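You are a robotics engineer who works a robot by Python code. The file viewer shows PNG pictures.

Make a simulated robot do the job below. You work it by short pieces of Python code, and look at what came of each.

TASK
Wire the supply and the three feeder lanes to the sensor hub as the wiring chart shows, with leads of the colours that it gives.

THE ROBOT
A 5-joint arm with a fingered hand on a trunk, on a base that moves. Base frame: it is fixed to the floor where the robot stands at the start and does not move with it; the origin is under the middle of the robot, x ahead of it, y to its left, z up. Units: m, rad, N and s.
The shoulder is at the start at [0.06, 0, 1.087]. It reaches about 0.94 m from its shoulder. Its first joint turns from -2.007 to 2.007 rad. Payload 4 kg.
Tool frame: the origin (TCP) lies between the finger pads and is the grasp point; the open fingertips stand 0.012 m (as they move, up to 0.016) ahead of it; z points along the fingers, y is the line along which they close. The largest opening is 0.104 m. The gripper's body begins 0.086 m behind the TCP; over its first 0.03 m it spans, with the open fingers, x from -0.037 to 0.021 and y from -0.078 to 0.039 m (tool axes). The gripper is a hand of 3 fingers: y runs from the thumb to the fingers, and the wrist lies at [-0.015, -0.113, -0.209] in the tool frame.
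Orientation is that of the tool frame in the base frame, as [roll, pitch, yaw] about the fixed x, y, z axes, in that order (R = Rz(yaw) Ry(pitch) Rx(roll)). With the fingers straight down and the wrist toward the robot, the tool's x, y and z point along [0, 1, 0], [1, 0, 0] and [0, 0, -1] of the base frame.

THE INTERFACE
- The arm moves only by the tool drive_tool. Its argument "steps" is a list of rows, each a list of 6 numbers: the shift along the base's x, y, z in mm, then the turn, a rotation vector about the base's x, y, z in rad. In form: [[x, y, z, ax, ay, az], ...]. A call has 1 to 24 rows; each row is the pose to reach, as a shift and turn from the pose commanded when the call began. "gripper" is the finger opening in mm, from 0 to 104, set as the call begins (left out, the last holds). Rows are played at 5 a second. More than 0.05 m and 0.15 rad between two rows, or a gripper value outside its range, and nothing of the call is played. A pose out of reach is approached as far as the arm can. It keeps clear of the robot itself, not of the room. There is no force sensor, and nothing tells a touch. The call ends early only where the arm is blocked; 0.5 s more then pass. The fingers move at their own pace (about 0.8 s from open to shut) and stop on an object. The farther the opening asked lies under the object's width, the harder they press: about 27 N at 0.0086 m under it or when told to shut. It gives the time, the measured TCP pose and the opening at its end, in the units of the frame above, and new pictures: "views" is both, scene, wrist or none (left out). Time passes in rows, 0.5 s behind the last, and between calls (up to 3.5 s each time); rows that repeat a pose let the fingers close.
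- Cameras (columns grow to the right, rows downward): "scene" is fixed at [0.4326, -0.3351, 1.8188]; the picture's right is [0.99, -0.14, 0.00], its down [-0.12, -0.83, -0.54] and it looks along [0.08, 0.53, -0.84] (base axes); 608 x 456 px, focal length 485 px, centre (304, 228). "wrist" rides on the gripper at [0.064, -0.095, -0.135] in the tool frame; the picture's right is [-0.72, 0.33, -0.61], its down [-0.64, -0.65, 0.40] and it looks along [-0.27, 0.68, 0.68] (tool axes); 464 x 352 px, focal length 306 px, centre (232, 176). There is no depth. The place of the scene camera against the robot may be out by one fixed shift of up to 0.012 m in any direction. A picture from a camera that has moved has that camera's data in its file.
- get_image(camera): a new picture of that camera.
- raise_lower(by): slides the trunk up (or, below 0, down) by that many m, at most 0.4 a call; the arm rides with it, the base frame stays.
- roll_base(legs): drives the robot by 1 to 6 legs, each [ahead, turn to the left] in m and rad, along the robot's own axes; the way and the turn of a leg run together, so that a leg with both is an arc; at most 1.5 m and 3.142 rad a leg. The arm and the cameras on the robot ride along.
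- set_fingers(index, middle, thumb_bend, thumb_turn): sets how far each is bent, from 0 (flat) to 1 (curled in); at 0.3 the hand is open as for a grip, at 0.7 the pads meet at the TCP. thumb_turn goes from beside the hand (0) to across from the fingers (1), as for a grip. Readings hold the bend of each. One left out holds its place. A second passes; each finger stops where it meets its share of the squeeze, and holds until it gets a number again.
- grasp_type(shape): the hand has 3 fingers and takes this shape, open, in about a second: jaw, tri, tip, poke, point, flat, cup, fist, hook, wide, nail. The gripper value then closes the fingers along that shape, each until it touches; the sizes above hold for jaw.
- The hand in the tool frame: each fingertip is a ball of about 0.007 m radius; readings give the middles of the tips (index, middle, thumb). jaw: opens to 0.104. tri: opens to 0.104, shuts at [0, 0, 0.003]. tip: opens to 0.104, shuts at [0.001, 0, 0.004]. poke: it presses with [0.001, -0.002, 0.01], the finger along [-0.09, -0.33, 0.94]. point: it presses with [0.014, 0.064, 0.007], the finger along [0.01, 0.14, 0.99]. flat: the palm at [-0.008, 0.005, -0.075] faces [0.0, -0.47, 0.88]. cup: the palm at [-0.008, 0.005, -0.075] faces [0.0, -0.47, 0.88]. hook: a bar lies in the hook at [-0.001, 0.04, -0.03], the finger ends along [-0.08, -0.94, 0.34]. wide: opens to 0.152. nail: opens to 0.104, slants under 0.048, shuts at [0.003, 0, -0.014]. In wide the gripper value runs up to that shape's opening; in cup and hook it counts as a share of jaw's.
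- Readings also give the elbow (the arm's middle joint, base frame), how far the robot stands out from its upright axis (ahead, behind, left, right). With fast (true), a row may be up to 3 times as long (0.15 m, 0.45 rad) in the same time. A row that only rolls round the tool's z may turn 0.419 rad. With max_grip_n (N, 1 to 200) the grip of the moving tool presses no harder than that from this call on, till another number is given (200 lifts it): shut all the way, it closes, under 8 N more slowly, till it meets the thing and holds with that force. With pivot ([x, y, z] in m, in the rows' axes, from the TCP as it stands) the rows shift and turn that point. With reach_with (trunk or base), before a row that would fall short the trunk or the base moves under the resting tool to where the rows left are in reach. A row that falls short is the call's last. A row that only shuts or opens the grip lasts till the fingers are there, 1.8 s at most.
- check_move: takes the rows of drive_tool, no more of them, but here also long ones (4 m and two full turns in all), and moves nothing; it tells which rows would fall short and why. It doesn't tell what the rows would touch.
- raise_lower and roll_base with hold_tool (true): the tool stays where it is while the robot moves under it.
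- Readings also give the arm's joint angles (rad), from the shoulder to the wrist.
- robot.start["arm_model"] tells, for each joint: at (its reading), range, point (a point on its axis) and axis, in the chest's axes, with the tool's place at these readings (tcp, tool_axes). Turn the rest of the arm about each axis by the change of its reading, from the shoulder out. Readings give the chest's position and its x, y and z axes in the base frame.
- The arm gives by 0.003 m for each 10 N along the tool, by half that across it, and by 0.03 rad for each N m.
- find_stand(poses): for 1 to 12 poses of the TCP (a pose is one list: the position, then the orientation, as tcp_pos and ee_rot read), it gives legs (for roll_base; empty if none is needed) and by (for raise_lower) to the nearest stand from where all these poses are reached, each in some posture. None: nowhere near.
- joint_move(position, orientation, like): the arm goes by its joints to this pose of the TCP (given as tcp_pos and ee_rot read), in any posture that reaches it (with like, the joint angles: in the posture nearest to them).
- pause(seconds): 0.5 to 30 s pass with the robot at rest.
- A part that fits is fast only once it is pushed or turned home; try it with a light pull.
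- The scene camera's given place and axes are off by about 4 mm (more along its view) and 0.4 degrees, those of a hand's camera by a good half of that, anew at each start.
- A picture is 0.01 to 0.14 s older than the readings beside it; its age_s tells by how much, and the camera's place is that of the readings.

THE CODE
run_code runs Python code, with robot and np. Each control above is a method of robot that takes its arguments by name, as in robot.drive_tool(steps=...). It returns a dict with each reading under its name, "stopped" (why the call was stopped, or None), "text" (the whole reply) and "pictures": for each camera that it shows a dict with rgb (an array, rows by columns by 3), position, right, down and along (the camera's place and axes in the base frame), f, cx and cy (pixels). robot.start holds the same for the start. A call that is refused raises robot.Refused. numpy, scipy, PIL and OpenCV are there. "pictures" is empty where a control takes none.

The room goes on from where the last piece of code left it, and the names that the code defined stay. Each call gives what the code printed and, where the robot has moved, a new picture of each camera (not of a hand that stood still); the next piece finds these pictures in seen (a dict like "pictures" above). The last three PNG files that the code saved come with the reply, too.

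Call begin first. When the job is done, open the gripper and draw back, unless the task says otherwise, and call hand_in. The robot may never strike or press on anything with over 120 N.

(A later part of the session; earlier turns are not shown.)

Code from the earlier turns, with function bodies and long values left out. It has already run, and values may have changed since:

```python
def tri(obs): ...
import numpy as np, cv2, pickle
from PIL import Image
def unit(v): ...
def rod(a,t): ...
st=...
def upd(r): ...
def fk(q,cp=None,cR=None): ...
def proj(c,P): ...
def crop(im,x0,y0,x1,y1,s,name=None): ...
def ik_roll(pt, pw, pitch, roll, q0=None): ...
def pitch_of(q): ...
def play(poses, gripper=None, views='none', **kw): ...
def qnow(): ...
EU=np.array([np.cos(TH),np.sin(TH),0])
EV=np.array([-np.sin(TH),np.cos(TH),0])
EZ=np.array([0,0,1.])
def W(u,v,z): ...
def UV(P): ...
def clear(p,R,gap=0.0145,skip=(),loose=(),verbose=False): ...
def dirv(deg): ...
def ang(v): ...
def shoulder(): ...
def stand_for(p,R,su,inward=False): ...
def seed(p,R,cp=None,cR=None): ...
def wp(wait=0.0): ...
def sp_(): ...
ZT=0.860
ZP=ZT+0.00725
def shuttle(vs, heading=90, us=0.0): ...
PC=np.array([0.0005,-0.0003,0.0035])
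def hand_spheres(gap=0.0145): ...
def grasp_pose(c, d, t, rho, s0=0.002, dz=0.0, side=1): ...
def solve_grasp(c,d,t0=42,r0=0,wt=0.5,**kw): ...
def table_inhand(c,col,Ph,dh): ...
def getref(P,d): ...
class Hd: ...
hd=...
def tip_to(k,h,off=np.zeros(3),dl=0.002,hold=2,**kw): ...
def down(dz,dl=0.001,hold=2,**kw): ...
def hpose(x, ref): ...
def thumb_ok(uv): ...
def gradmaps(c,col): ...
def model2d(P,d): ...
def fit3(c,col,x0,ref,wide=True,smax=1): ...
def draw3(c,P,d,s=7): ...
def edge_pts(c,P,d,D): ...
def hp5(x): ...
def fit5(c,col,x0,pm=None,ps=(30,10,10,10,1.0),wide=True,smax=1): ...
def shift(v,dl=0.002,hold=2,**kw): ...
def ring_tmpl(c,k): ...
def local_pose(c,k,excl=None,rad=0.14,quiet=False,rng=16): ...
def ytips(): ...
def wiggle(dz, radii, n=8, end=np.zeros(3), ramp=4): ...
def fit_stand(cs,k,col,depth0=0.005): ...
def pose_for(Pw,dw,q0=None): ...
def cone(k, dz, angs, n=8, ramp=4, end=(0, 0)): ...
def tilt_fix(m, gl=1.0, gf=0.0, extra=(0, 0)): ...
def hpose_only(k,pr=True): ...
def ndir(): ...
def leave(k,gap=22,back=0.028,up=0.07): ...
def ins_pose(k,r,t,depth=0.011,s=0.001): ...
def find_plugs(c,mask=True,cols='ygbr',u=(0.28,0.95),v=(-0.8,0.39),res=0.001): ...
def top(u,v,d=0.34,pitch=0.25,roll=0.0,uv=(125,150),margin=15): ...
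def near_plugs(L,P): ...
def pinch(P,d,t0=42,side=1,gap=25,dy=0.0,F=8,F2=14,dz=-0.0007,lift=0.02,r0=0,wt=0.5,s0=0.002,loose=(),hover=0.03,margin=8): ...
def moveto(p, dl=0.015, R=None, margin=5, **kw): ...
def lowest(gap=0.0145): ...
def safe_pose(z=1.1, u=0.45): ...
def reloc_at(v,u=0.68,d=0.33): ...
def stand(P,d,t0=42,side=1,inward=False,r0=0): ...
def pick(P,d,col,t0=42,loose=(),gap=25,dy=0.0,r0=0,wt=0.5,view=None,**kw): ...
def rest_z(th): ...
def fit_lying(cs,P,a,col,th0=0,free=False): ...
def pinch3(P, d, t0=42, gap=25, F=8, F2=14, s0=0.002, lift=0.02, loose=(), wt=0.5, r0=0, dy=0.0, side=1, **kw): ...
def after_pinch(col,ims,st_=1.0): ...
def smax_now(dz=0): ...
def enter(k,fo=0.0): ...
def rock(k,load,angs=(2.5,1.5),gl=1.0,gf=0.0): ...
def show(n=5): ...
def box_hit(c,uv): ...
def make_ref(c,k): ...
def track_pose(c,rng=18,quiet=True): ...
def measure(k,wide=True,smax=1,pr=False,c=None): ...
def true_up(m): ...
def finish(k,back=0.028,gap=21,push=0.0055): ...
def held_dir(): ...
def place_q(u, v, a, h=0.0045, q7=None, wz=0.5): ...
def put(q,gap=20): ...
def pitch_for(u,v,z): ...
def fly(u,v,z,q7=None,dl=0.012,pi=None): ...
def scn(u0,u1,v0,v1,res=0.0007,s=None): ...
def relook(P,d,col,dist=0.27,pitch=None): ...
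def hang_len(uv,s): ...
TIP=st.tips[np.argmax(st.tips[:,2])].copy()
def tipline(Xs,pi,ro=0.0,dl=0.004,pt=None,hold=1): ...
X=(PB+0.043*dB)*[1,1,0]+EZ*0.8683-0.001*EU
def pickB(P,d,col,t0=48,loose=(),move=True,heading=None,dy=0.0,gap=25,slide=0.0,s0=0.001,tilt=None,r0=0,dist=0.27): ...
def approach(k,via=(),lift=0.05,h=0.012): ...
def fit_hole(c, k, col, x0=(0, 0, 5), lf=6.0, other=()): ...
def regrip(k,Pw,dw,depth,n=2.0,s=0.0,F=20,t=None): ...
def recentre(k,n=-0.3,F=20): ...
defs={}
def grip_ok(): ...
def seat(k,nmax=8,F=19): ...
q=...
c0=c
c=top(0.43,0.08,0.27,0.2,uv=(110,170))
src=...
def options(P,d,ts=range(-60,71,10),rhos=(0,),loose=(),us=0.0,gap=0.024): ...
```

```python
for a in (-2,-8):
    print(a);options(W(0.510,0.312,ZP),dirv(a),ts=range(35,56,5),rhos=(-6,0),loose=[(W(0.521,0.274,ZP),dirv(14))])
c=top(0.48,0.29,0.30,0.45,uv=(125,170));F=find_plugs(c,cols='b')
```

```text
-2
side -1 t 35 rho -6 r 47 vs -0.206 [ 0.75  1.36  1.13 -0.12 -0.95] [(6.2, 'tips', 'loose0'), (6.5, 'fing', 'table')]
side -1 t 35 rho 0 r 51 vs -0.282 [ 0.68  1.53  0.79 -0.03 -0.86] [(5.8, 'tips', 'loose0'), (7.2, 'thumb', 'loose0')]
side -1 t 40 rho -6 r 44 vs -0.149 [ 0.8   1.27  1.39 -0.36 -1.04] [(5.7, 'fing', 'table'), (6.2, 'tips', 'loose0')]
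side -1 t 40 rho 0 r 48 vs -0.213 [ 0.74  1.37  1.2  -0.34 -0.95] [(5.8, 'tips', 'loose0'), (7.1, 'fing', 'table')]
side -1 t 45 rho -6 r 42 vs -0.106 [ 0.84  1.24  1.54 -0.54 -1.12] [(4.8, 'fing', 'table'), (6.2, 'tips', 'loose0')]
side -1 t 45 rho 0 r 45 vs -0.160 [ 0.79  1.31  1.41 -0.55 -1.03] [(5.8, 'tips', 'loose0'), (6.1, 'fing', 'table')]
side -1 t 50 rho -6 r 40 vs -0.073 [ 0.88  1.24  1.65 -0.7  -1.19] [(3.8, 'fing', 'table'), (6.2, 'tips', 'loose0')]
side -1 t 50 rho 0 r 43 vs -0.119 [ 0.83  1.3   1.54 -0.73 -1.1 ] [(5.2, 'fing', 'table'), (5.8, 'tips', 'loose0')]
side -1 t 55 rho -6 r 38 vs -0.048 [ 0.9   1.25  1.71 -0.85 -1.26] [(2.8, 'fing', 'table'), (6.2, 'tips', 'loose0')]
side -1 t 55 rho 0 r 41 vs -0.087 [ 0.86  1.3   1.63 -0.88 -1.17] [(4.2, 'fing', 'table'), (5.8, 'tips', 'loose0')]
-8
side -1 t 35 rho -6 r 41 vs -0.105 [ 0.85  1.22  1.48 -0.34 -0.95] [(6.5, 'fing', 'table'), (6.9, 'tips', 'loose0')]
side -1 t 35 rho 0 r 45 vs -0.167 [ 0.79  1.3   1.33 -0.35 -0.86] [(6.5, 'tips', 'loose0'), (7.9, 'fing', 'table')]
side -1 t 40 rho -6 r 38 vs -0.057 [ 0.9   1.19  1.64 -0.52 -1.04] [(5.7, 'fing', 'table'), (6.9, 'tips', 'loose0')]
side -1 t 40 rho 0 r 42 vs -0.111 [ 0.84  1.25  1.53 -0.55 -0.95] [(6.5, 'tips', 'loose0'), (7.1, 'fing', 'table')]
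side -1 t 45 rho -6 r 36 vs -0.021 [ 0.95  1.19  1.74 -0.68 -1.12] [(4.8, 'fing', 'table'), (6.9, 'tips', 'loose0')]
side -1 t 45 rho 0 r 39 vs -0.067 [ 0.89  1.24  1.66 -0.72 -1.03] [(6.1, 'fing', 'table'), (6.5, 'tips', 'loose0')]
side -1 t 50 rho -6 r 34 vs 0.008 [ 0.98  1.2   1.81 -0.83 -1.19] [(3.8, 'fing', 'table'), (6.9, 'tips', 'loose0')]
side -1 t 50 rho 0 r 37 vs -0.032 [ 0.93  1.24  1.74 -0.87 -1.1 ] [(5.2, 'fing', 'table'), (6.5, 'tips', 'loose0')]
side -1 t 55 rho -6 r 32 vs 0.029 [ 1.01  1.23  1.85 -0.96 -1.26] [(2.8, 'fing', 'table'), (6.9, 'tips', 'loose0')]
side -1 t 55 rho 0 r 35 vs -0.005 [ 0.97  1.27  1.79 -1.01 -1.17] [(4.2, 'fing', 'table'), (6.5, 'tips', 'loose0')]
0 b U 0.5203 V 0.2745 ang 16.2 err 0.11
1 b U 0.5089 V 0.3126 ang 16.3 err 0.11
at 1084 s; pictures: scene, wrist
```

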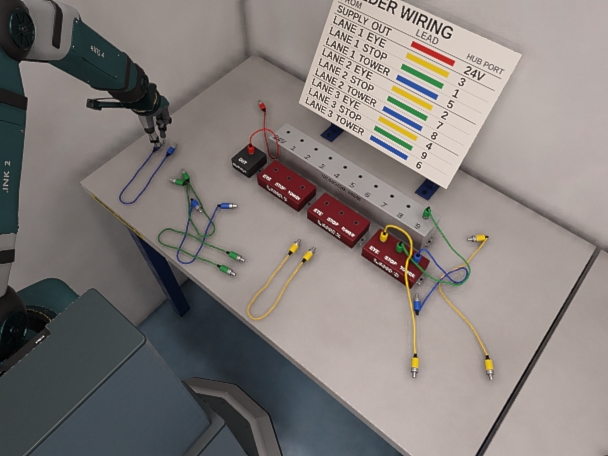

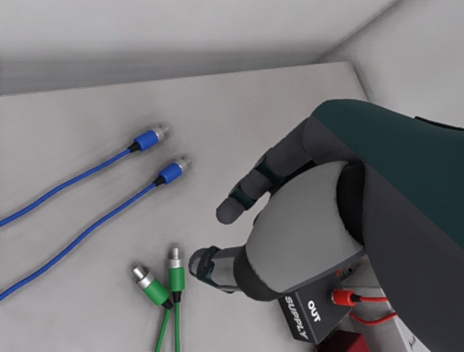

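```python
src='''
def held_dir():
    if getattr(hd,'dt',None) is not None: return hd.dt
    t=np.radians(hd.t);return np.array([hd.side*np.cos(t),0,np.sin(t)])
'''
open('lib33.py','w').write(src);exec(src)
safe_pose();shuttle(-0.21,90);reloc_at(-0.03)
c=top(0.51,0.295,0.27,0.6,uv=(125,170));F=find_plugs(c,cols='bg')
Pl=max([f for f in F if f[0]=='b'],key=lambda f:UV(f[1])[1]);oth=[(f[1],f[2]) for f in F if f is not Pl]
p,R,x=solve_grasp(Pl[1],dirv(0),t0=40,wt=0.3,dz=-0.0007,side=-1,s0=0);print(x,clear(p,R,0.025,loose=oth+[(W(0.467,0.177,ZP),dirv(112)),(W(0.4875,0.178,ZP),dirv(67))]))
```

```text
shoulder [ 0.0007 -0.2113  1.2869] heading 89.9
reloc holes [['H0', 'H1', 'H2', 'H3', '1E', '1S', '1T']] shift UV [-0.395   0.4464 -1.0057] rot [-3.4659  1.3455  0.6538] cost 4.6
0 b U 0.5202 V 0.2727 ang 15.5 err 0.11
1 b U 0.5091 V 0.3108 ang 15.2 err 0.11
2 g U 0.4873 V 0.1771 ang 67.5 err 0.14
[43.4603 -0.2882] [(-0.7, 'tips', 'table'), (5.4, 'tips', 'loose0'), (6.4, 'fing', 'table'), (6.9, 'thumb', 'loose0'), (10.9, 'thumb', 'table')]
at 1095 s; pictures: scene, wrist
```

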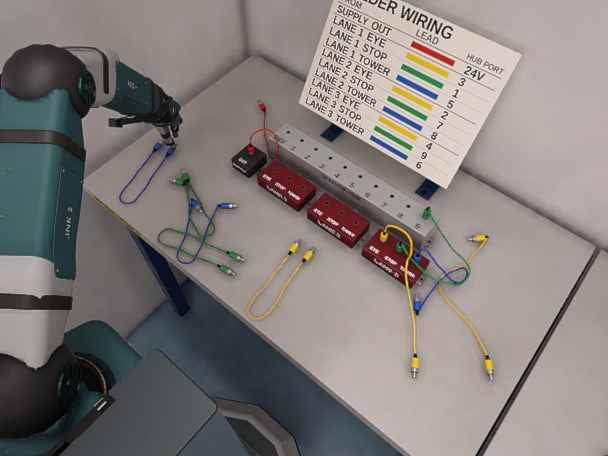

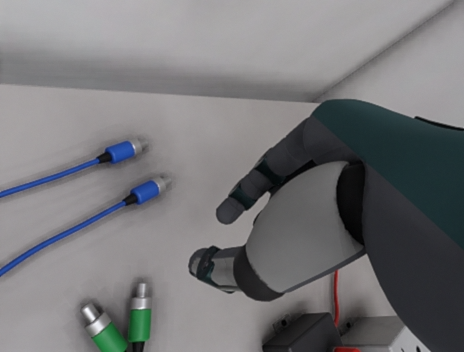

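```python
ims=pinch(Pl[1],dirv(0),t0=40,side=-1,gap=25,wt=0.3,F2=18,s0=0,loose=oth)
hd.dt=st.CR.T@Pl[2];print(hd.dt)
Image.fromarray(np.hstack(ims)).save('a.png')
```

```text
t,rho [43.5 -0.3] q [ 0.74  1.37  1.23 -0.41 -1.01] e 0.0000 [(-0.7, 'tips', 'table'), (5.4, 'tips', 'loose0'), (6.4, 'fing', 'table')]
closed gap 9.9 held up 0.5 1.2 [ 0.0011  0.0112  0.005   0.     -0.0121  0.0022]
lifted gap 9.6 [ 0.001   0.0115  0.0035  0.0003 -0.0139  0.0031]
[-0.7014  0.2618  0.6629]
at 1105 s; pictures: scene, wrist, a.png
```

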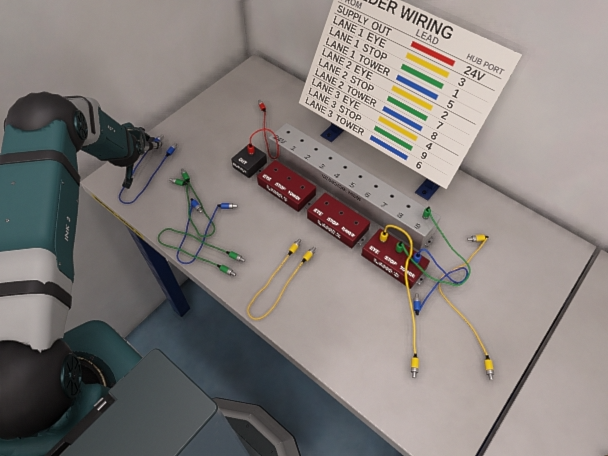

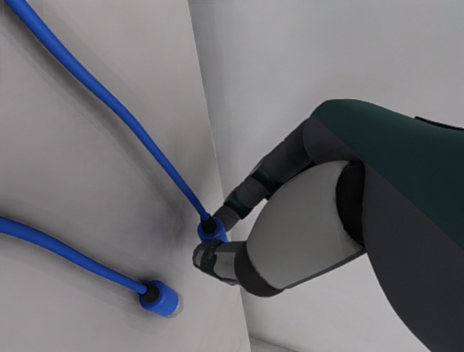

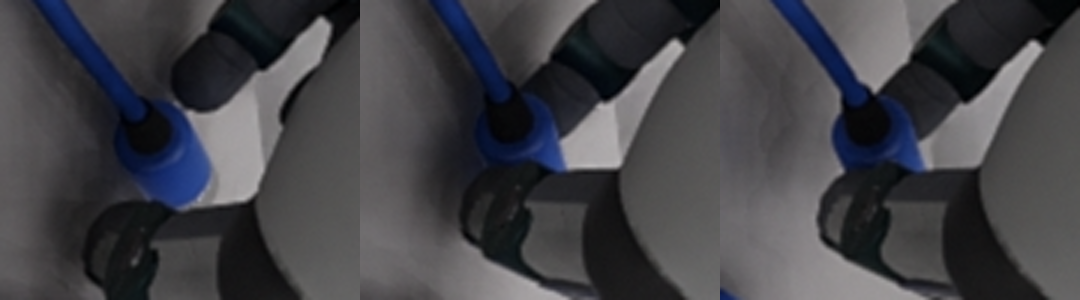

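```python
print(pitch_of(qnow()))
fly(0.49,0.30,1.05,dl=0.012,pi=pitch_of(qnow()))
fly(0.50,0.28,1.22,dl=0.012,pi=0.8)
fly(0.50,0.27,1.32,dl=0.008,pi=0.85)
print(st.gap, np.round(qnow(),2))
```

```text
0.9488561302265995
0.0074 [ 0.77  0.47  1.41  0.41 -1.01]
at 1116 s; pictures: scene, wrist
```

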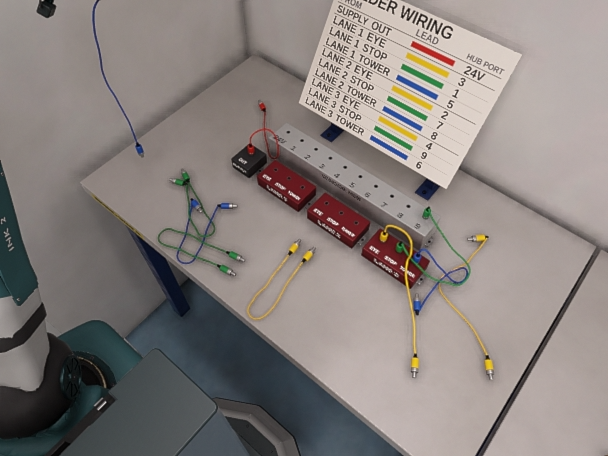

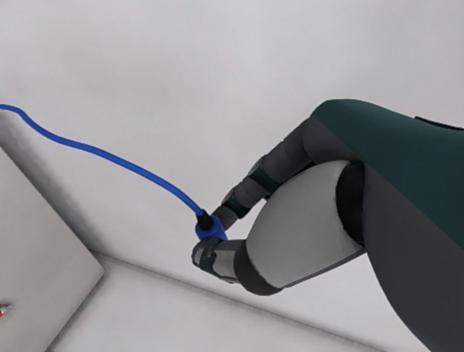

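```python
hd.dt=unit(np.array([-0.70,0.13,0.68]))
q=place_q(0.49,-0.36,50);print(np.round(q,2),np.round(UV(fk(q)[1]@hd.dt),2))
print([round(pitch_for(0.51,v,1.30),2) for v in (0.2,0.1,0,-0.1,-0.2,-0.3)])
fly(0.52,0.05,1.30,dl=0.015,pi=0.55)
fly(0.52,-0.27,1.29,dl=0.015,pi=0.45)
print(st.gap,np.round(qnow(),2))
```

```text
Traceback (most recent call last):
  File "code132", line 2, in <module>
    q=place_q(0.49,-0.36,50);print(np.round(q,2),np.round(UV(fk(q)[1]@hd.dt),2))
AssertionError: no place pose
at 1116 s; pictures: none, as the robot has not moved
```

```python
for a in (50,40):
  for wz in (0.1,0.2,0.3):
    try:
        q=place_q(0.49,-0.36,a,wz=wz);dw=UV(fk(q)[1]@hd.dt);print(a,wz,np.round(q,2),'tilt %.0f ang %.0f'%(np.degrees(np.arcsin(-dw[2])),ang(fk(q)[1]@hd.dt)))
    except AssertionError as e: print(a,wz,e)
```

```text
place drop 16.1 e 0.023 pitch -10 q7 -2.98 (10.3, 'fing', 'table')
50 0.1 [ 1.82  1.08  1.57  0.66 -2.98] tilt 44 ang 50
place drop 20.1 e 0.043 pitch -9 q7 -2.98 (10.1, 'fing', 'table')
50 0.2 [ 1.82  1.08  1.58  0.65 -2.98] tilt 44 ang 50
50 0.3 no place pose
place drop 18.4 e 0.023 pitch 2 q7 -2.96 (7.0, 'fing', 'table')
40 0.1 [ 1.82  1.01  1.76  0.33 -2.96] tilt 38 ang 40
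place drop 22.2 e 0.039 pitch 5 q7 -2.98 (6.0, 'fing', 'table')
40 0.2 [ 1.82  1.    1.81  0.23 -2.98] tilt 36 ang 39
place drop 25.9 e 0.055 pitch 8 q7 -2.98 (5.1, 'fing', 'table')
40 0.3 [ 1.82  0.99  1.85  0.15 -2.98] tilt 34 ang 38
at 1116 s; pictures: none, as the robot has not moved
```

```python
fly(0.53,0.05,1.31,dl=0.015,pi=0.6)
fly(0.53,-0.12,1.30,dl=0.015,pi=0.5)
shuttle(-0.42,90)
print(st.gap,np.round(qnow(),2),UV(st.Cp))
for a in (50,40):
  for wz in (0.1,0.2,0.3):
    try:
        q=place_q(0.49,-0.36,a,wz=wz);dw=UV(fk(q)[1]@hd.dt);print(a,wz,np.round(q,2),'tilt %.0f ang %.0f'%(np.degrees(np.arcsin(-dw[2])),ang(fk(q)[1]@hd.dt)))
    except AssertionError as e: print(a,wz,e)
```

```text
shoulder [-0.0001 -0.418   1.2842] heading 89.6
0.0083 [ 1.36  0.2   1.72  0.72 -1.01] [ 0.5293 -0.327   1.3007]
50 0.1 no place pose
50 0.2 no place pose
50 0.3 no place pose
40 0.1 no place pose
40 0.2 no place pose
40 0.3 no place pose
at 1128 s; pictures: scene, wrist
```

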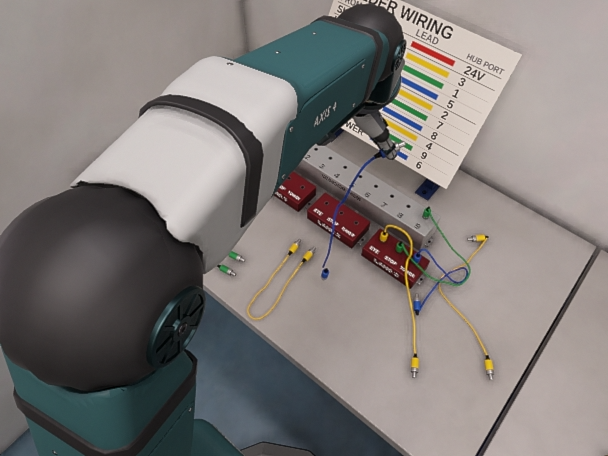

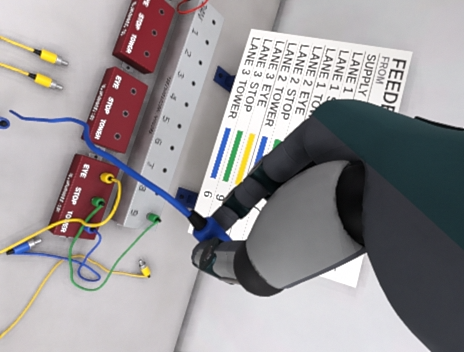

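```python
src='''
def place_scan(u,v,a,pis=np.arange(-0.2,1.01,0.15),h=0.004,pr=True):
    dt=held_dir();out=[];HS=hand_spheres(0.02)
    for pi in pis:
        q,e=ik_roll(PC,W(u,v,ZP+0.015),pi,0.0,qnow())
        if e>0.001: continue
        Q=np.arange(-2.95,2.96,0.05);E=[abs((ang(fk(np.r_[q[:4],x])[1]@dt)-a+180)%360-180) for x in Q];q7=Q[np.argmin(E)]
        if min(E)>8: continue
        q,e=ik_roll(PC,W(u,v,ZP+0.015),pi,q7,q);p,R=fk(q);dw=R@dt
        low=min((((S[:,:3]-PC)@R[2])-S[:,3]).min() for S in HS.values())
        pl=min(0.03*dw[2]-0.003,0.019*dw[2]-0.0072*np.hypot(*dw[:2]),-0.02*dw[2]-0.002)
        z=ZT+max(h-low,0.001-pl);q,e=ik_roll(PC,W(u,v,z),pi,q7,q)
        if pr: print('pi %.2f q7 %.2f ang %.0f tilt %.0f centre up %.1f plug gap %.1f'%(pi,q7,ang(fk(q)[1]@dt),np.degrees(np.arcsin(-dw[2])),(z-ZP)*1e3,(z+pl-ZT)*1e3),clear(*fk(q),0.02)[:2])
        if e<0.001: out.append((z-ZP,q))
    out.sort(key=lambda o:o[0]);return out[0][1]
'''
open('lib34.py','w').write(src);exec(src)
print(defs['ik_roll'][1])
q=place_scan(0.49,-0.37,50);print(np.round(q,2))
```

```text
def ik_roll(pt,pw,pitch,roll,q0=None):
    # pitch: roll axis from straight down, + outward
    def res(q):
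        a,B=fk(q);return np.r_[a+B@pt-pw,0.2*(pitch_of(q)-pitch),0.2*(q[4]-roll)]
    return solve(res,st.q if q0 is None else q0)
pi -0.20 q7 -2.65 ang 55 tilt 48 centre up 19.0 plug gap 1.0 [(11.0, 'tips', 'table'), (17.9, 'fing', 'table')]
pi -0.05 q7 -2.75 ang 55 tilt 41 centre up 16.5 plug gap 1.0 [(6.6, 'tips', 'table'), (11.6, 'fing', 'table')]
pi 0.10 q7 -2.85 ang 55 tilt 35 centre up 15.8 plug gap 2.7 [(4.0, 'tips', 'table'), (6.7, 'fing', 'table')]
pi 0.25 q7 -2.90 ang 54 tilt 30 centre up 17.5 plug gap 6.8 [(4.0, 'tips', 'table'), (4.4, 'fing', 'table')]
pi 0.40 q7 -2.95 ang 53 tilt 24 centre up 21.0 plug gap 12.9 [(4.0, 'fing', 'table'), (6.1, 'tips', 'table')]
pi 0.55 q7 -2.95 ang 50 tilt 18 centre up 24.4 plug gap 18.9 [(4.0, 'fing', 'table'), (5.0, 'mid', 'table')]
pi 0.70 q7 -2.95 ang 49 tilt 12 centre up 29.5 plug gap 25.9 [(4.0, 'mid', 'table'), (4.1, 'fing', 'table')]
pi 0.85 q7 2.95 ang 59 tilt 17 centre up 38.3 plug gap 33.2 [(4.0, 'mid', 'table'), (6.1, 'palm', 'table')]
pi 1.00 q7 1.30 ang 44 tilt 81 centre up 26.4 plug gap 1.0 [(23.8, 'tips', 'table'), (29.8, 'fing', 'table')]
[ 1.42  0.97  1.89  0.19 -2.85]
at 1128 s; pictures: none, as the robot has not moved
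```

```python
qP=q
fly(0.55,-0.27,1.29,dl=0.012,pi=0.4,q7=-2.85);robot.pause(seconds=2.0)
s=sp_();c=wp()
Image.fromarray(crop(s['rgb'],230,100,450,330,3)).save('a.png')
print(UV(st.Cp),st.gap)
```

```text
[ 0.55 -0.27  1.29] 0.0078
at 1140 s; pictures: scene, wrist, a.png
```

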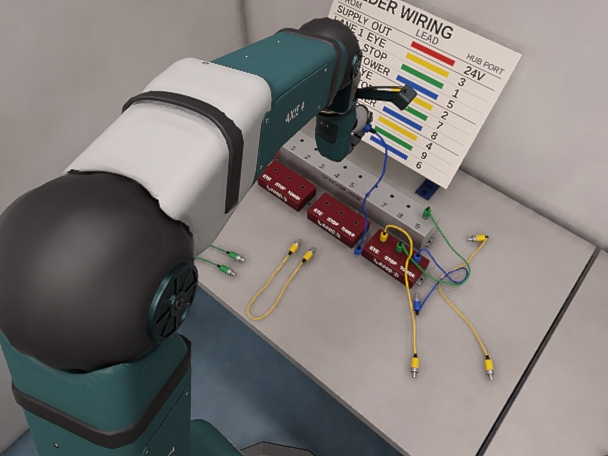

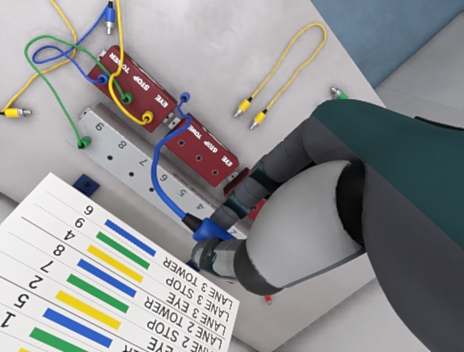

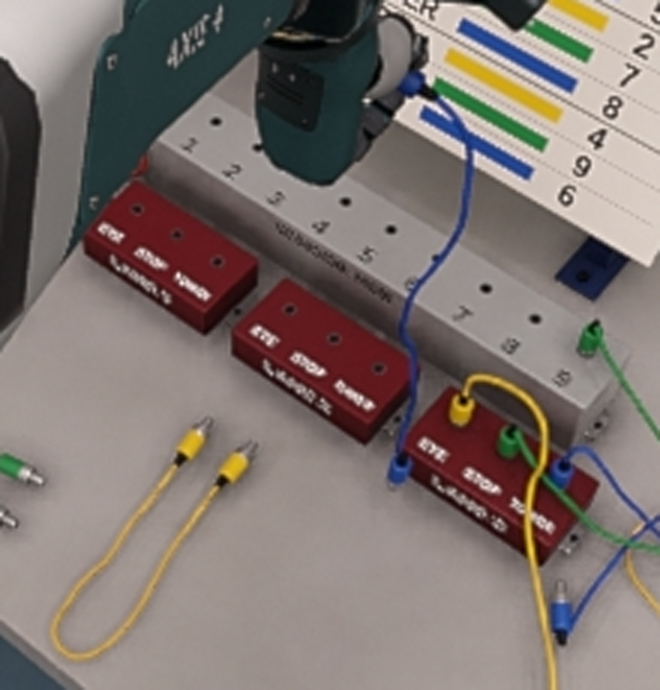

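```python
print(defs['tri'][1]);print(defs['onz'][1])
X=tri([(s,(230+398/3,100+472/3)),(c,(185,97))]) if 'obs' in defs['tri'][1][:30] or defs['tri'][1].split('(')[1].split(')')[0].count(',')==0 else None
print(X)
try: print(UV(X[0] if isinstance(X,tuple) else X))
except Exception as e: print(e)
```

```text
Traceback (most recent call last):
  File "code137", line 1, in <module>
    print(defs['tri'][1]);print(defs['onz'][1])
          ~~~~^^^^^^^
KeyError: 'tri'
at 1140 s; pictures: none, as the robot has not moved
```

```python
src='''
def tri2(*obs):
    A=np.zeros((3,3));b=np.zeros(3)
    for c,(x,y) in obs:
        d=unit(np.array(c['along'])+(x-c['cx'])/c['f']*np.array(c['right'])+(y-c['cy'])/c['f']*np.array(c['down']));M=np.eye(3)-np.outer(d,d);A+=M;b+=M@np.array(c['position'])
    return np.linalg.solve(A,b)
'''
open('lib35.py','w').write(src);exec(src)
X=tri2((s,(230+398/3,100+472/3)),(c,(185,97)));print(UV(X),UV(X-st.Cp),proj(s,X),proj(c,X))
```

```text
[ 0.5728 -0.2989  0.8875] [ 0.0228 -0.0289 -0.4025] [359.4996 256.327 ] [181.0212  95.1941]
at 1140 s; pictures: none, as the robot has not moved
```

```python
fly(0.51,-0.255,1.29,dl=0.008,pi=0.3);robot.pause(seconds=1.5);s0=sp_()
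fly(0.505,-0.26,1.25,dl=0.006,pi=0.25);s1=sp_()
fly(0.45,-0.33,1.205,dl=0.010,pi=0.15);s2=sp_()
fly(0.41,-0.395,1.13,dl=0.012,pi=0.1);s3=sp_()
Image.fromarray(np.hstack([crop(x['rgb'],260,170,420,370,2) for x in (s0,s1,s2,s3)])).save('a.png')
```

```text
at 1155 s; pictures: scene, wrist, a.png
```

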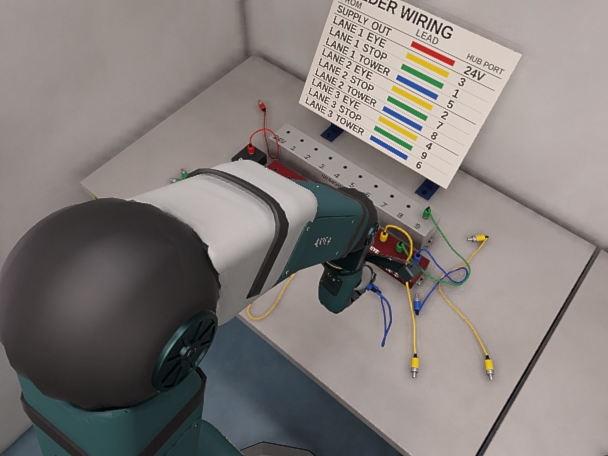

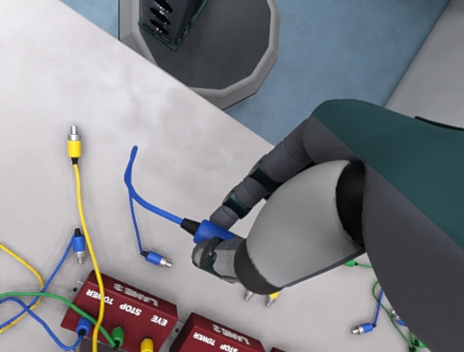

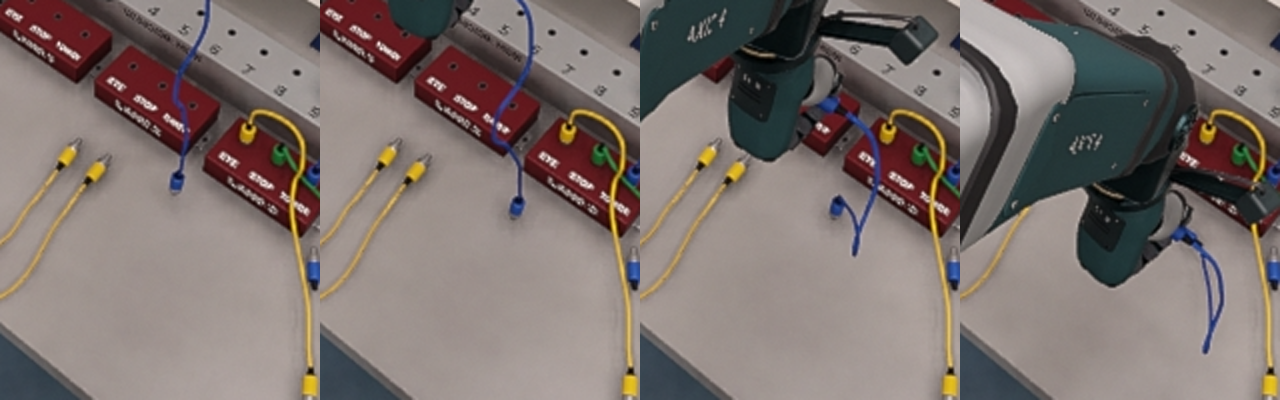

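```python
c=wp();F=find_plugs(c,cols='by')
```

```text
0 b U 0.5613 V -0.4592 ang 35.7 err 0.22
1 b U 0.5372 V -0.3620 ang 91.5 err 0.12
2 b U 0.4878 V 0.0421 ang -47.9 err 0.17
3 y U 0.4547 V -0.5210 ang -150.7 err 0.12
at 1155 s; pictures: none, as the robot has not moved
```

```python
Pf,df=F[1][1],F[1][2]
for (u,v,z) in [(0.40,-0.47,1.14),(0.385,-0.50,1.15),(0.375,-0.52,1.16),(0.365,-0.54,1.165),(0.36,-0.555,1.17)]:
    fly(u,v,z,dl=0.008,pi=0.1);c=wp(0.4)
    Pf,df,e,th=fit_lying([c],Pf,ang(df),'b');print(np.round(UV(Pf),3),'ang %.0f tilt %.0f e %.2f'%(ang(df),th,e))
    if ang(df)<62 or e>0.3: break
```

```text
Traceback (most recent call last):
  File "code141", line 3, in <module>
    fly(u,v,z,dl=0.008,pi=0.1);c=wp(0.4)
                                 ~~^^^^^
Refused: 0.4 is not a number from 0.5 to 30
at 1157 s; pictures: scene, wrist
```

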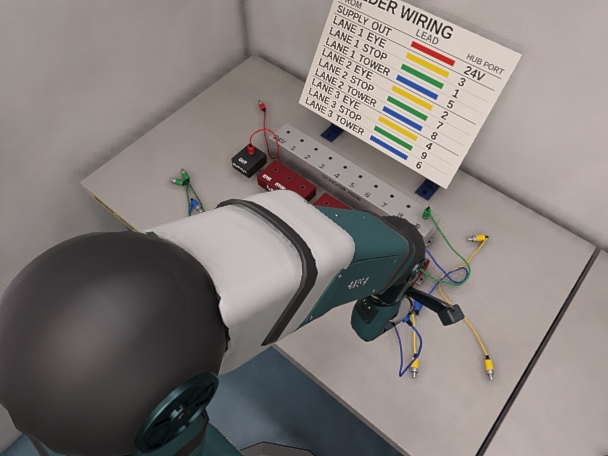

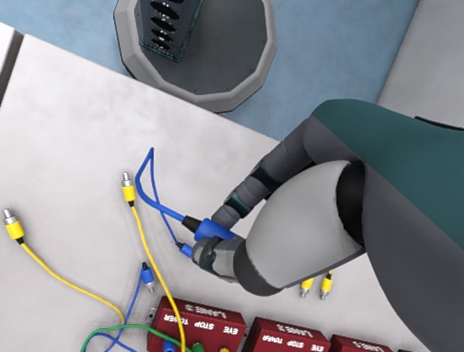

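```python
q=place_scan(0.50,-0.29,50,pis=[0.0,0.1],pr=False);print(np.round(q,2))
fly(0.41,-0.42,1.03,dl=0.012,pi=0.1)
fly(0.465,-0.335,0.935,dl=0.012,pi=pitch_of(q),q7=q[4])
put(q);hd.dt=None
c=top(0.49,-0.35,0.32,0.2);F=find_plugs(c,cols='by')
```

```text
[ 1.25  1.03  1.69  0.43 -2.65]
0 b U 0.5649 V -0.4608 ang 41.6 err 0.31
1 b U 0.5510 V -0.4104 ang 163.9 err 0.18
2 b U 0.5064 V -0.2950 ang 54.8 err 0.12
3 y U 0.8002 V -0.4774 ang 126.5 err 0.15
at 1176 s; pictures: scene, wrist
```

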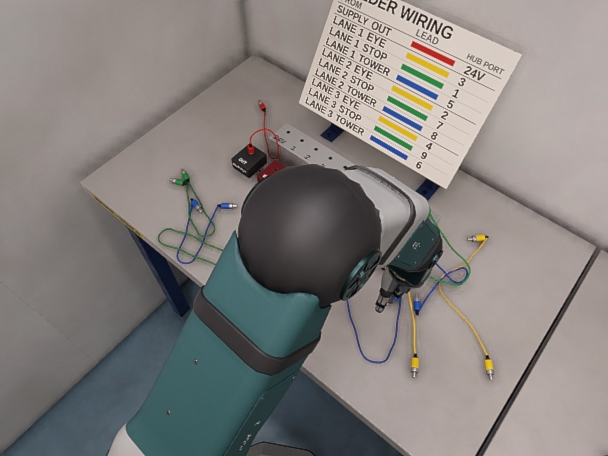

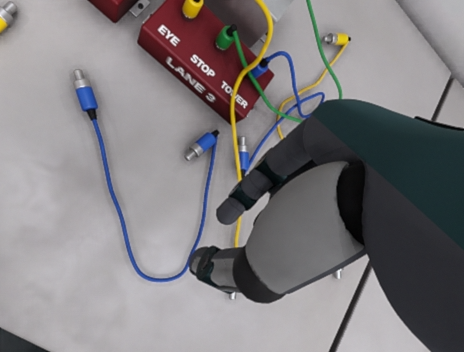

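```python
hd.rv=-0.2
pickB(F[2][1],F[2][2],'b')
```

```text
r 9 stand -0.419
relook U 0.5084 V -0.2949 ang 55.2 tilt -7.7 err 0.11
two views [ 0.1  0.  -1.9] ang 55.2 tilt -3.2 err 0.15
t,rho [47.3  0.2] q [ 1.4   1.25  2.02 -1.13  1.06] e 0.0000 [(-0.7, 'tips', 'table'), (8.3, 'fing', 'table'), (10.6, 'thumb', 'table')]
closed gap 9.5 held up 2.0 1.4 [ 0.001   0.0111  0.0034  0.0014 -0.0124  0.0031]
lifted gap 10.4 [ 0.0009  0.0109  0.0038  0.0009 -0.013   0.003 ]
in hand [48.3 -2.   2.6 -3.5  0.4] sc 19 prior t 47.3 y 0.3
at 1191 s; pictures: scene, wrist, a.png
```

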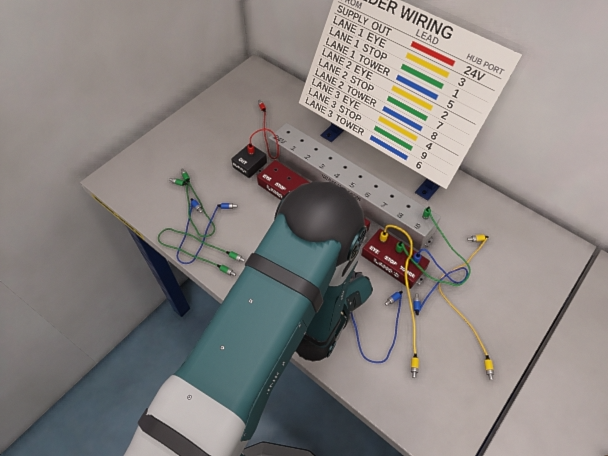

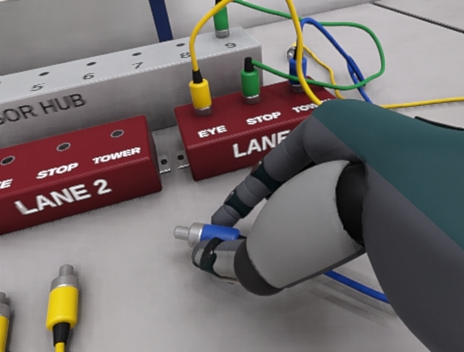

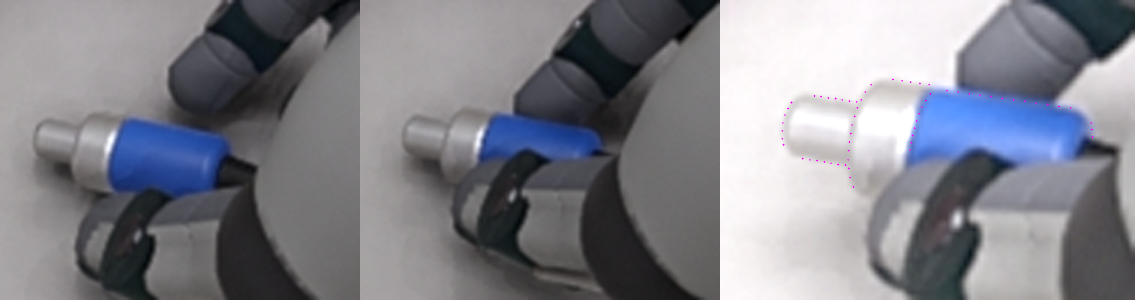

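```python
m=approach('2T',lift=0.07)
assert hd.sc>12 and m['c']['nh']>=2 and np.hypot(*m['e'][:2])<0.005
i0=hd.ims[0];m=enter('2T');hd.ims=[i0]+hd.ims;show(4)
```

```text
holes [('2E', [-0.2, -5.6]), ('2S', [-0.3, -5.5]), ('2T', [-0.2, -5.8])] dUV [ 1.2 -3.2  0.3] rot [-0.4 -1.7 -2.9]
x [46.6 -1.8  2.3 -1.   0.4] sc 21 nh 3| fwd 0.9 left -1.9 up 11.98 | lean 0.1 2.9 | held 0.3
x [46.2 -2.5  2.  -1.   0.4] sc 25 nh 3| fwd -0.2 left 0.1 up 3.25 | lean -0.3 0.2 | held 0.4
x [46.3 -2.7  1.8 -0.7  0.3] sc 26 nh 3| fwd 0.4 left 0.0 up 1.83 | lean 0.0 0.5 | held 0.6
x [46.6 -2.8  1.8  0.2  0.4] sc 24 nh 30| fwd 1.4 left 0.1 up -1.29 | lean 0.9 1.0 | held 0.8
x [46.4 -2.6  2.  -0.6  0.3] sc 22 nh 30| fwd 1.2 left -0.0 up -2.52 | lean 0.1 0.3 | held 0.9
true up -2.10 load 0.3 gap 0.0084
at 1206 s; pictures: scene, wrist, a.png
```

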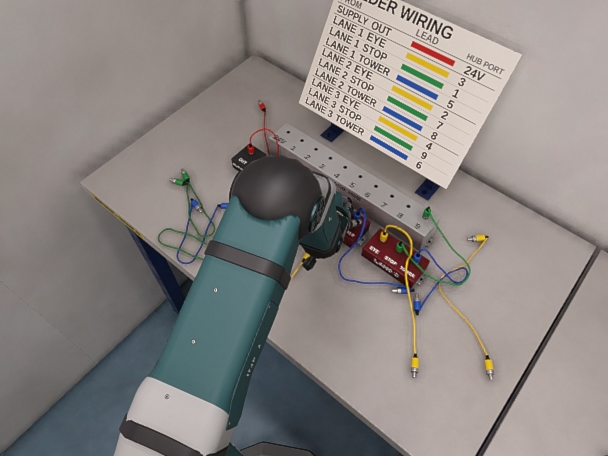

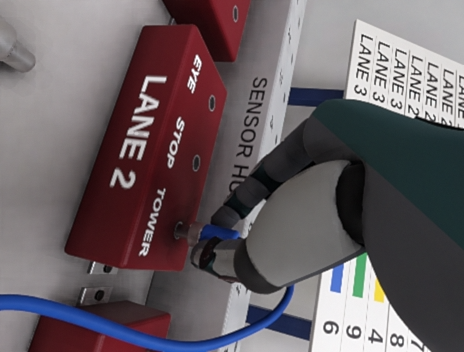

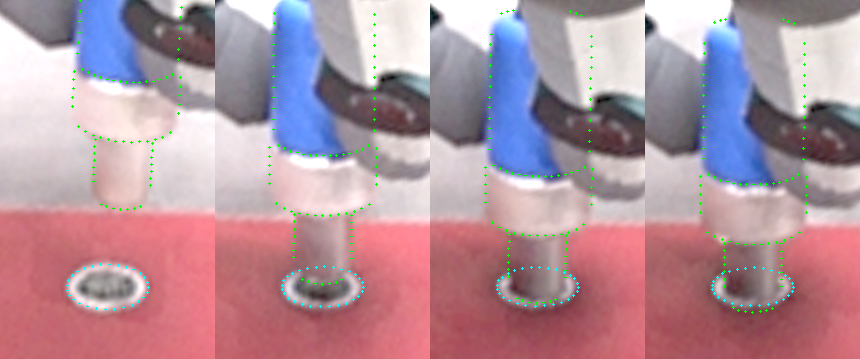

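```python
ok=seat('2T');print(ok);ims=hd.ims[-3:]
if ok: ok=finish('2T');print(ok);hd.ims=ims+hd.ims
show(6)
if ok:
    c=top(0.53,-0.40,0.30,0.2);F=find_plugs(c,cols='by')
```

```text
x [46.7 -2.5  1.8  0.4  0.3] sc 16 nh 30| fwd 0.1 left 0.2 up -5.31 | lean 0.9 0.6 | held 1.0
   true up -5.38 load 0.3 nh 30
in hole: top leans fwd 0.1 left 0.0 depth 5.3 off 0.0 sc 27
x [47.3  1.3  0.6 -2.6  0.2] sc 24 nh 30| fwd -0.8 left -0.1 up -5.19 | lean -0.7 -2.7 | held 0.3
x [47.6  1.3  0.7 -1.6  0.2] sc 24 nh 30| fwd -0.7 left 0.0 up -5.16 | lean 0.2 -2.0 | held 0.3
x [47.5  1.3  1.5 -2.5  0.1] sc 19 nh 30| fwd -1.2 left -0.0 up -6.71 | lean -0.5 -0.6 | held 2.9
   true up -7.11 load 2.6 nh 30
x [47.5  1.7  2.  -2.4  0.1] sc 19 nh 30| fwd -0.7 left 0.2 up -8.11 | lean -0.3 0.1 | held 3.5
   true up -8.34 load 3.2 nh 30
x [47.4  2.   2.  -2.4  0.1] sc 19 nh 30| fwd -1.4 left -0.1 up -9.90 | lean -0.5 0.2 | held 3.5
   true up -10.37 load 3.2 nh 30
True
x [47.4  1.9  2.5 -3.3  0. ] sc 23 nh 30| fwd -0.8 left -0.3 up -11.11 | lean -0.8 -0.9 | held 4.1
x [47.4  2.2  1.1 -2.7  0.1] sc 19 nh 30| fwd -1.5 left -0.2 up -10.91 | lean -0.7 -0.4 | held -1.1
home -11.32, under pull -11.41 (pull 1.4 mm)
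x [47.4  2.1  2.  -2.3  0.2] sc 19 nh 30| fwd -1.0 left 0.1 up -10.98 | lean -0.1 0.0 | held 3.3
True
0 b U 0.5624 V -0.4584 ang 38.2 err 0.22
1 b U 0.5752 V -0.4155 ang -136.3 err 0.24
2 y U 0.4531 V -0.5197 ang 75.1 err 0.26
at 1244 s; pictures: scene, wrist, a.png
```

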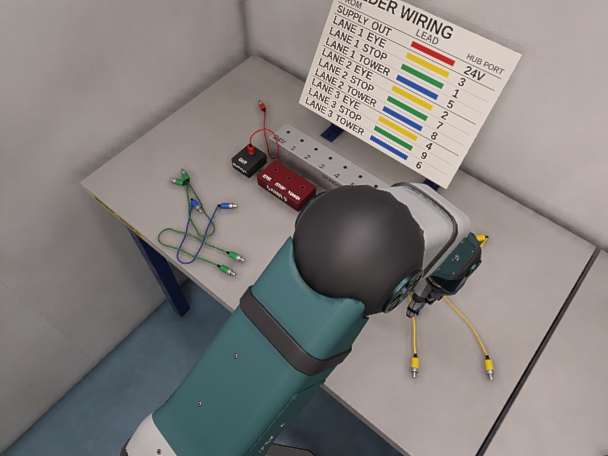

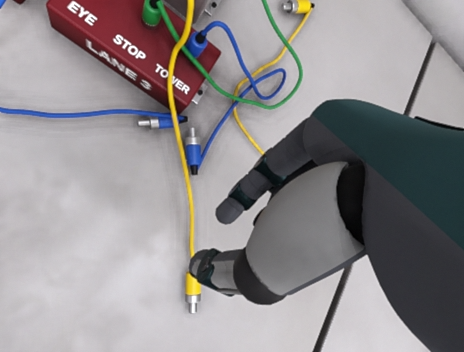

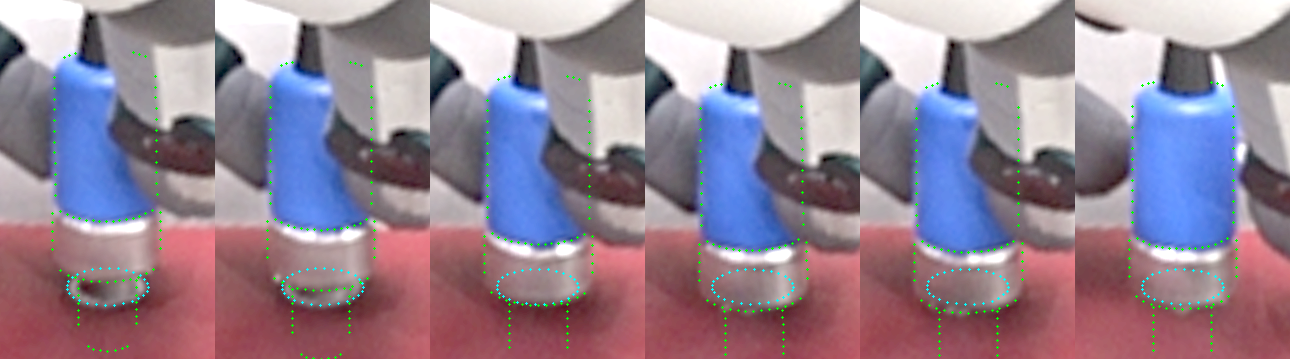

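```python
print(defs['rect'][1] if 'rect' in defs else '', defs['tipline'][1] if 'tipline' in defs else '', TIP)
src='''
def gridview(c,u0,u1,v0,v1,res=0.0004,z=None,step=0.05):
    z=ZT+0.004 if z is None else z
    us=np.arange(u1,u0,-res);vs=np.arange(v1,v0,-res);X=W(0,0,z)+us[:,None,None]*EU+vs[None,:,None]*EV
    uv=proj(c,X.reshape(-1,3)).reshape(len(us),len(vs),2).astype(np.float32)-0.5
    im=cv2.remap(np.ascontiguousarray(c['rgb']),uv[...,0],uv[...,1],cv2.INTER_CUBIC)
    for u in np.arange(np.ceil(u0/step)*step,u1,step):
        y=int((u1-u)/res);cv2.putText(im,'%.2f'%u,(2,y+4),0,0.4,(255,0,255),1)
        for v in np.arange(np.ceil(v0/step)*step,v1,step): cv2.drawMarker(im,(int((v1-v)/res),y),(255,0,255),cv2.MARKER_CROSS,7,1)
    for v in np.arange(np.ceil(v0/step)*step,v1,step): cv2.putText(im,'%.2f'%v,(int((v1-v)/res)-18,12),0,0.4,(255,0,255),1)
    return im
'''
open('lib36.py','w').write(src);exec(src)
c=top(0.56,-0.37,0.33,0.15,uv=(130,130));Image.fromarray(gridview(c,0.42,0.72,-0.56,-0.2)).save('a.png')
```

```text
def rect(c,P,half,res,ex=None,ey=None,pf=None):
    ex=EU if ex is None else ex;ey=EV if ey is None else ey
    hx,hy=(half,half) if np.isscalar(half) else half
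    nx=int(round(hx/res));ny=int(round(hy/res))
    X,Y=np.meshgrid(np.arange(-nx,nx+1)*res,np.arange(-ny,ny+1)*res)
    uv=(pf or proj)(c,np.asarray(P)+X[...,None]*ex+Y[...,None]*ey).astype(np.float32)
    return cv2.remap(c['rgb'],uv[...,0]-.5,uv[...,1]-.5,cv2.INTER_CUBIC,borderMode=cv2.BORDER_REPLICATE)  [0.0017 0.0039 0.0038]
at 1246 s; pictures: scene, wrist, a.png
```

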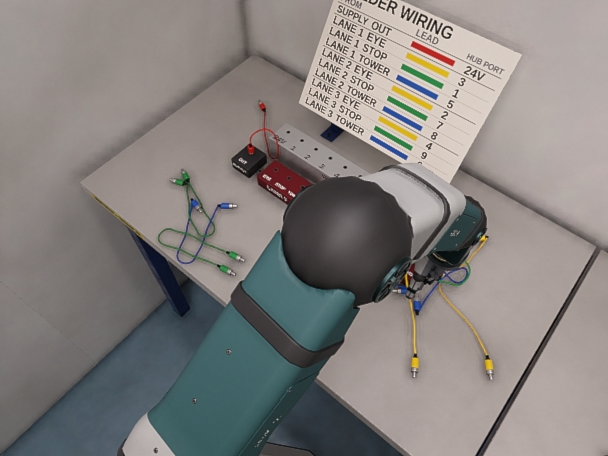

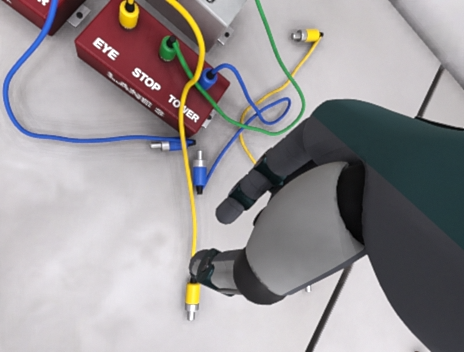

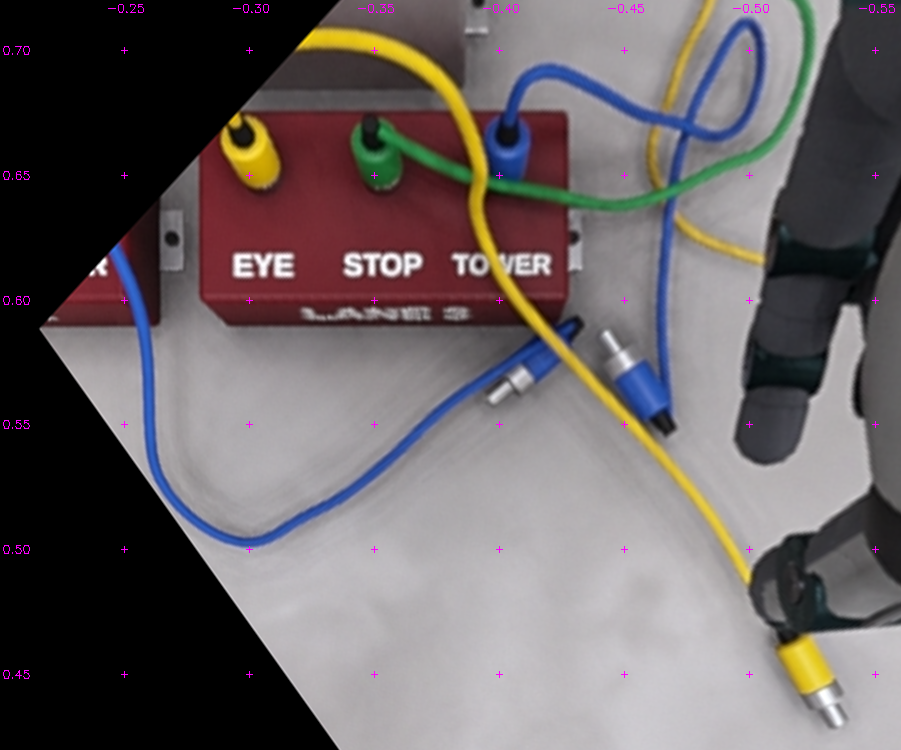

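```python
src='''
def tipgo(pts,pi=0.85,ro=0.0,dl=0.006):
    q=qnow();P=[];a=st.Cp+st.CR@TIP;pi0,ro0=pitch_of(q),q[4]
    for j,(u,v,z) in enumerate(pts):
        b=W(u,v,z);n=max(1,int(np.ceil(np.linalg.norm(b-a)/dl)),int(np.ceil((abs(pi-pi0)+abs(ro-ro0))/0.09)))
        for i in range(1,n+1):
            q,e=ik_roll(TIP,a+(b-a)*i/n,pi0+(pi-pi0)*i/n,ro0+(ro-ro0)*i/n,q);assert e<0.001,(e,q);P.append(fk(q))
        a=b;pi0,ro0=pi,ro
    return play(P+[P[-1]])
'''
open('lib37.py','w').write(src);exec(src)
r=upd(robot.grasp_type(shape='poke'));print(st.tips)
tipgo([(0.545,-0.315,0.99)],dl=0.02)
tipgo([(0.548,-0.315,0.90)],dl=0.012);c0=wp();print(st.tips)
```

```text
[[ 0.0016  0.0024  0.0037]
 [-0.0087 -0.0031 -0.0426]
 [ 0.012  -0.0001 -0.0356]]
[[ 0.0025  0.0004  0.0027]
 [-0.0091 -0.0039 -0.0473]
 [ 0.0061 -0.0029 -0.0416]]
at 1252 s; pictures: scene, wrist
```

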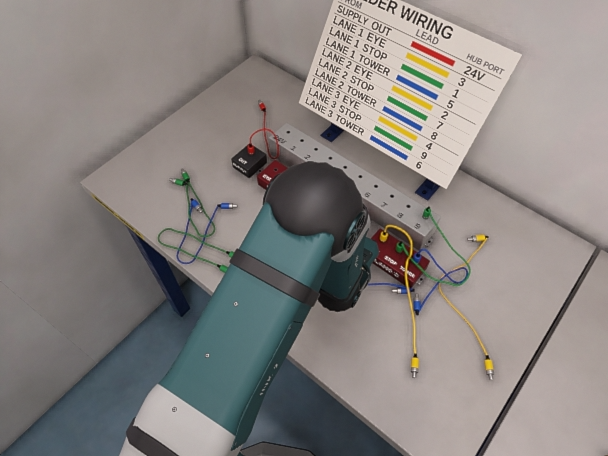

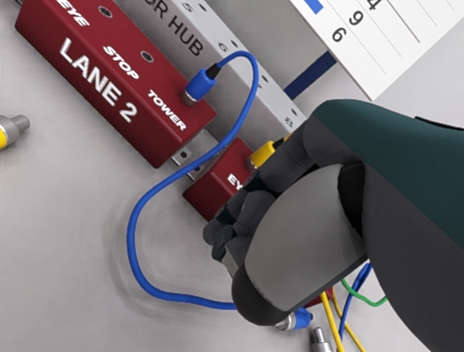

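```python
tipgo([(0.548,-0.315,0.8695)],dl=0.006);print(st.err)
tipgo([(0.50,-0.315,0.8695)],dl=0.006);s0=sp_();c0=wp()
tipgo([(0.465,-0.32,0.8695)],dl=0.006);s1=sp_()
Image.fromarray(np.hstack([crop(x['rgb'],300,220,460,380,3) for x in (s0,s1)])).save('a.png')
```

```text
[ 1.9882 -0.804  -1.43   -4.8994  1.2584 -5.4897]
at 1257 s; pictures: scene, wrist, a.png
```

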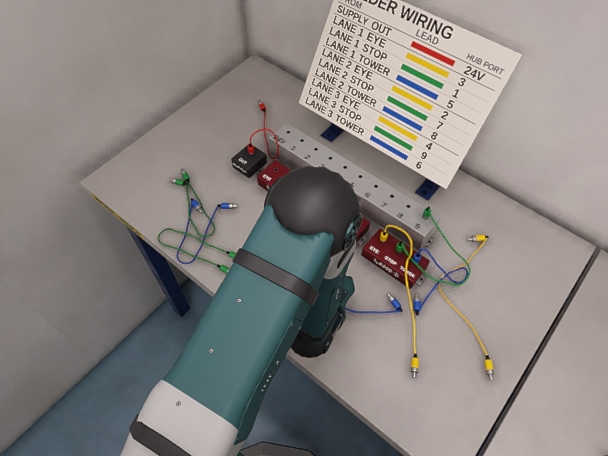

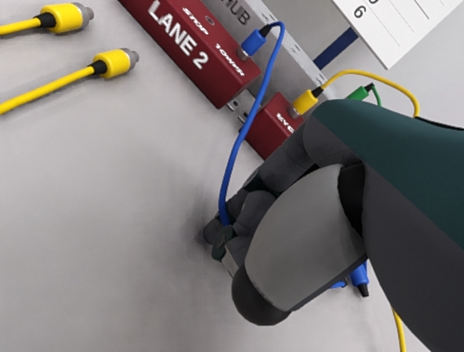

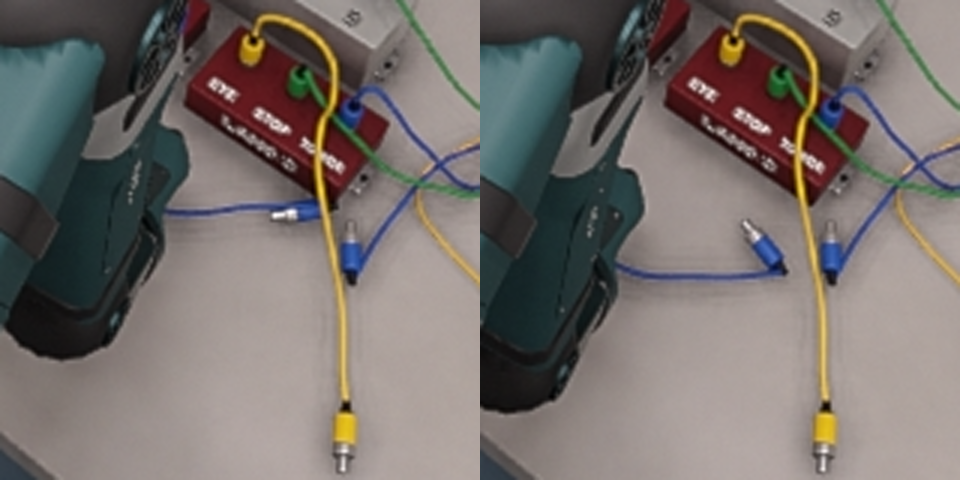

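```python
tipgo([(0.445,-0.32,0.8695)],dl=0.004);s0=sp_()
tipgo([(0.475,-0.318,0.8695)],dl=0.004);s1=sp_()
tipgo([(0.52,-0.32,0.885),(0.53,-0.32,0.99)],dl=0.01)
r=upd(robot.grasp_type(shape='tip'));play([(st.Cp,st.CR)]*2,gripper=25)
c=top(0.52,-0.39,0.30,0.2);F=find_plugs(c,cols='b')
Image.fromarray(np.hstack([crop(x['rgb'],300,220,460,380,3) for x in (s0,s1)])).save('a.png')
```

```text
0 b U 0.5629 V -0.4587 ang 41.7 err 0.24
1 b U 0.4849 V -0.4285 ang 21.0 err 0.14
at 1269 s; pictures: scene, wrist, a.png
```

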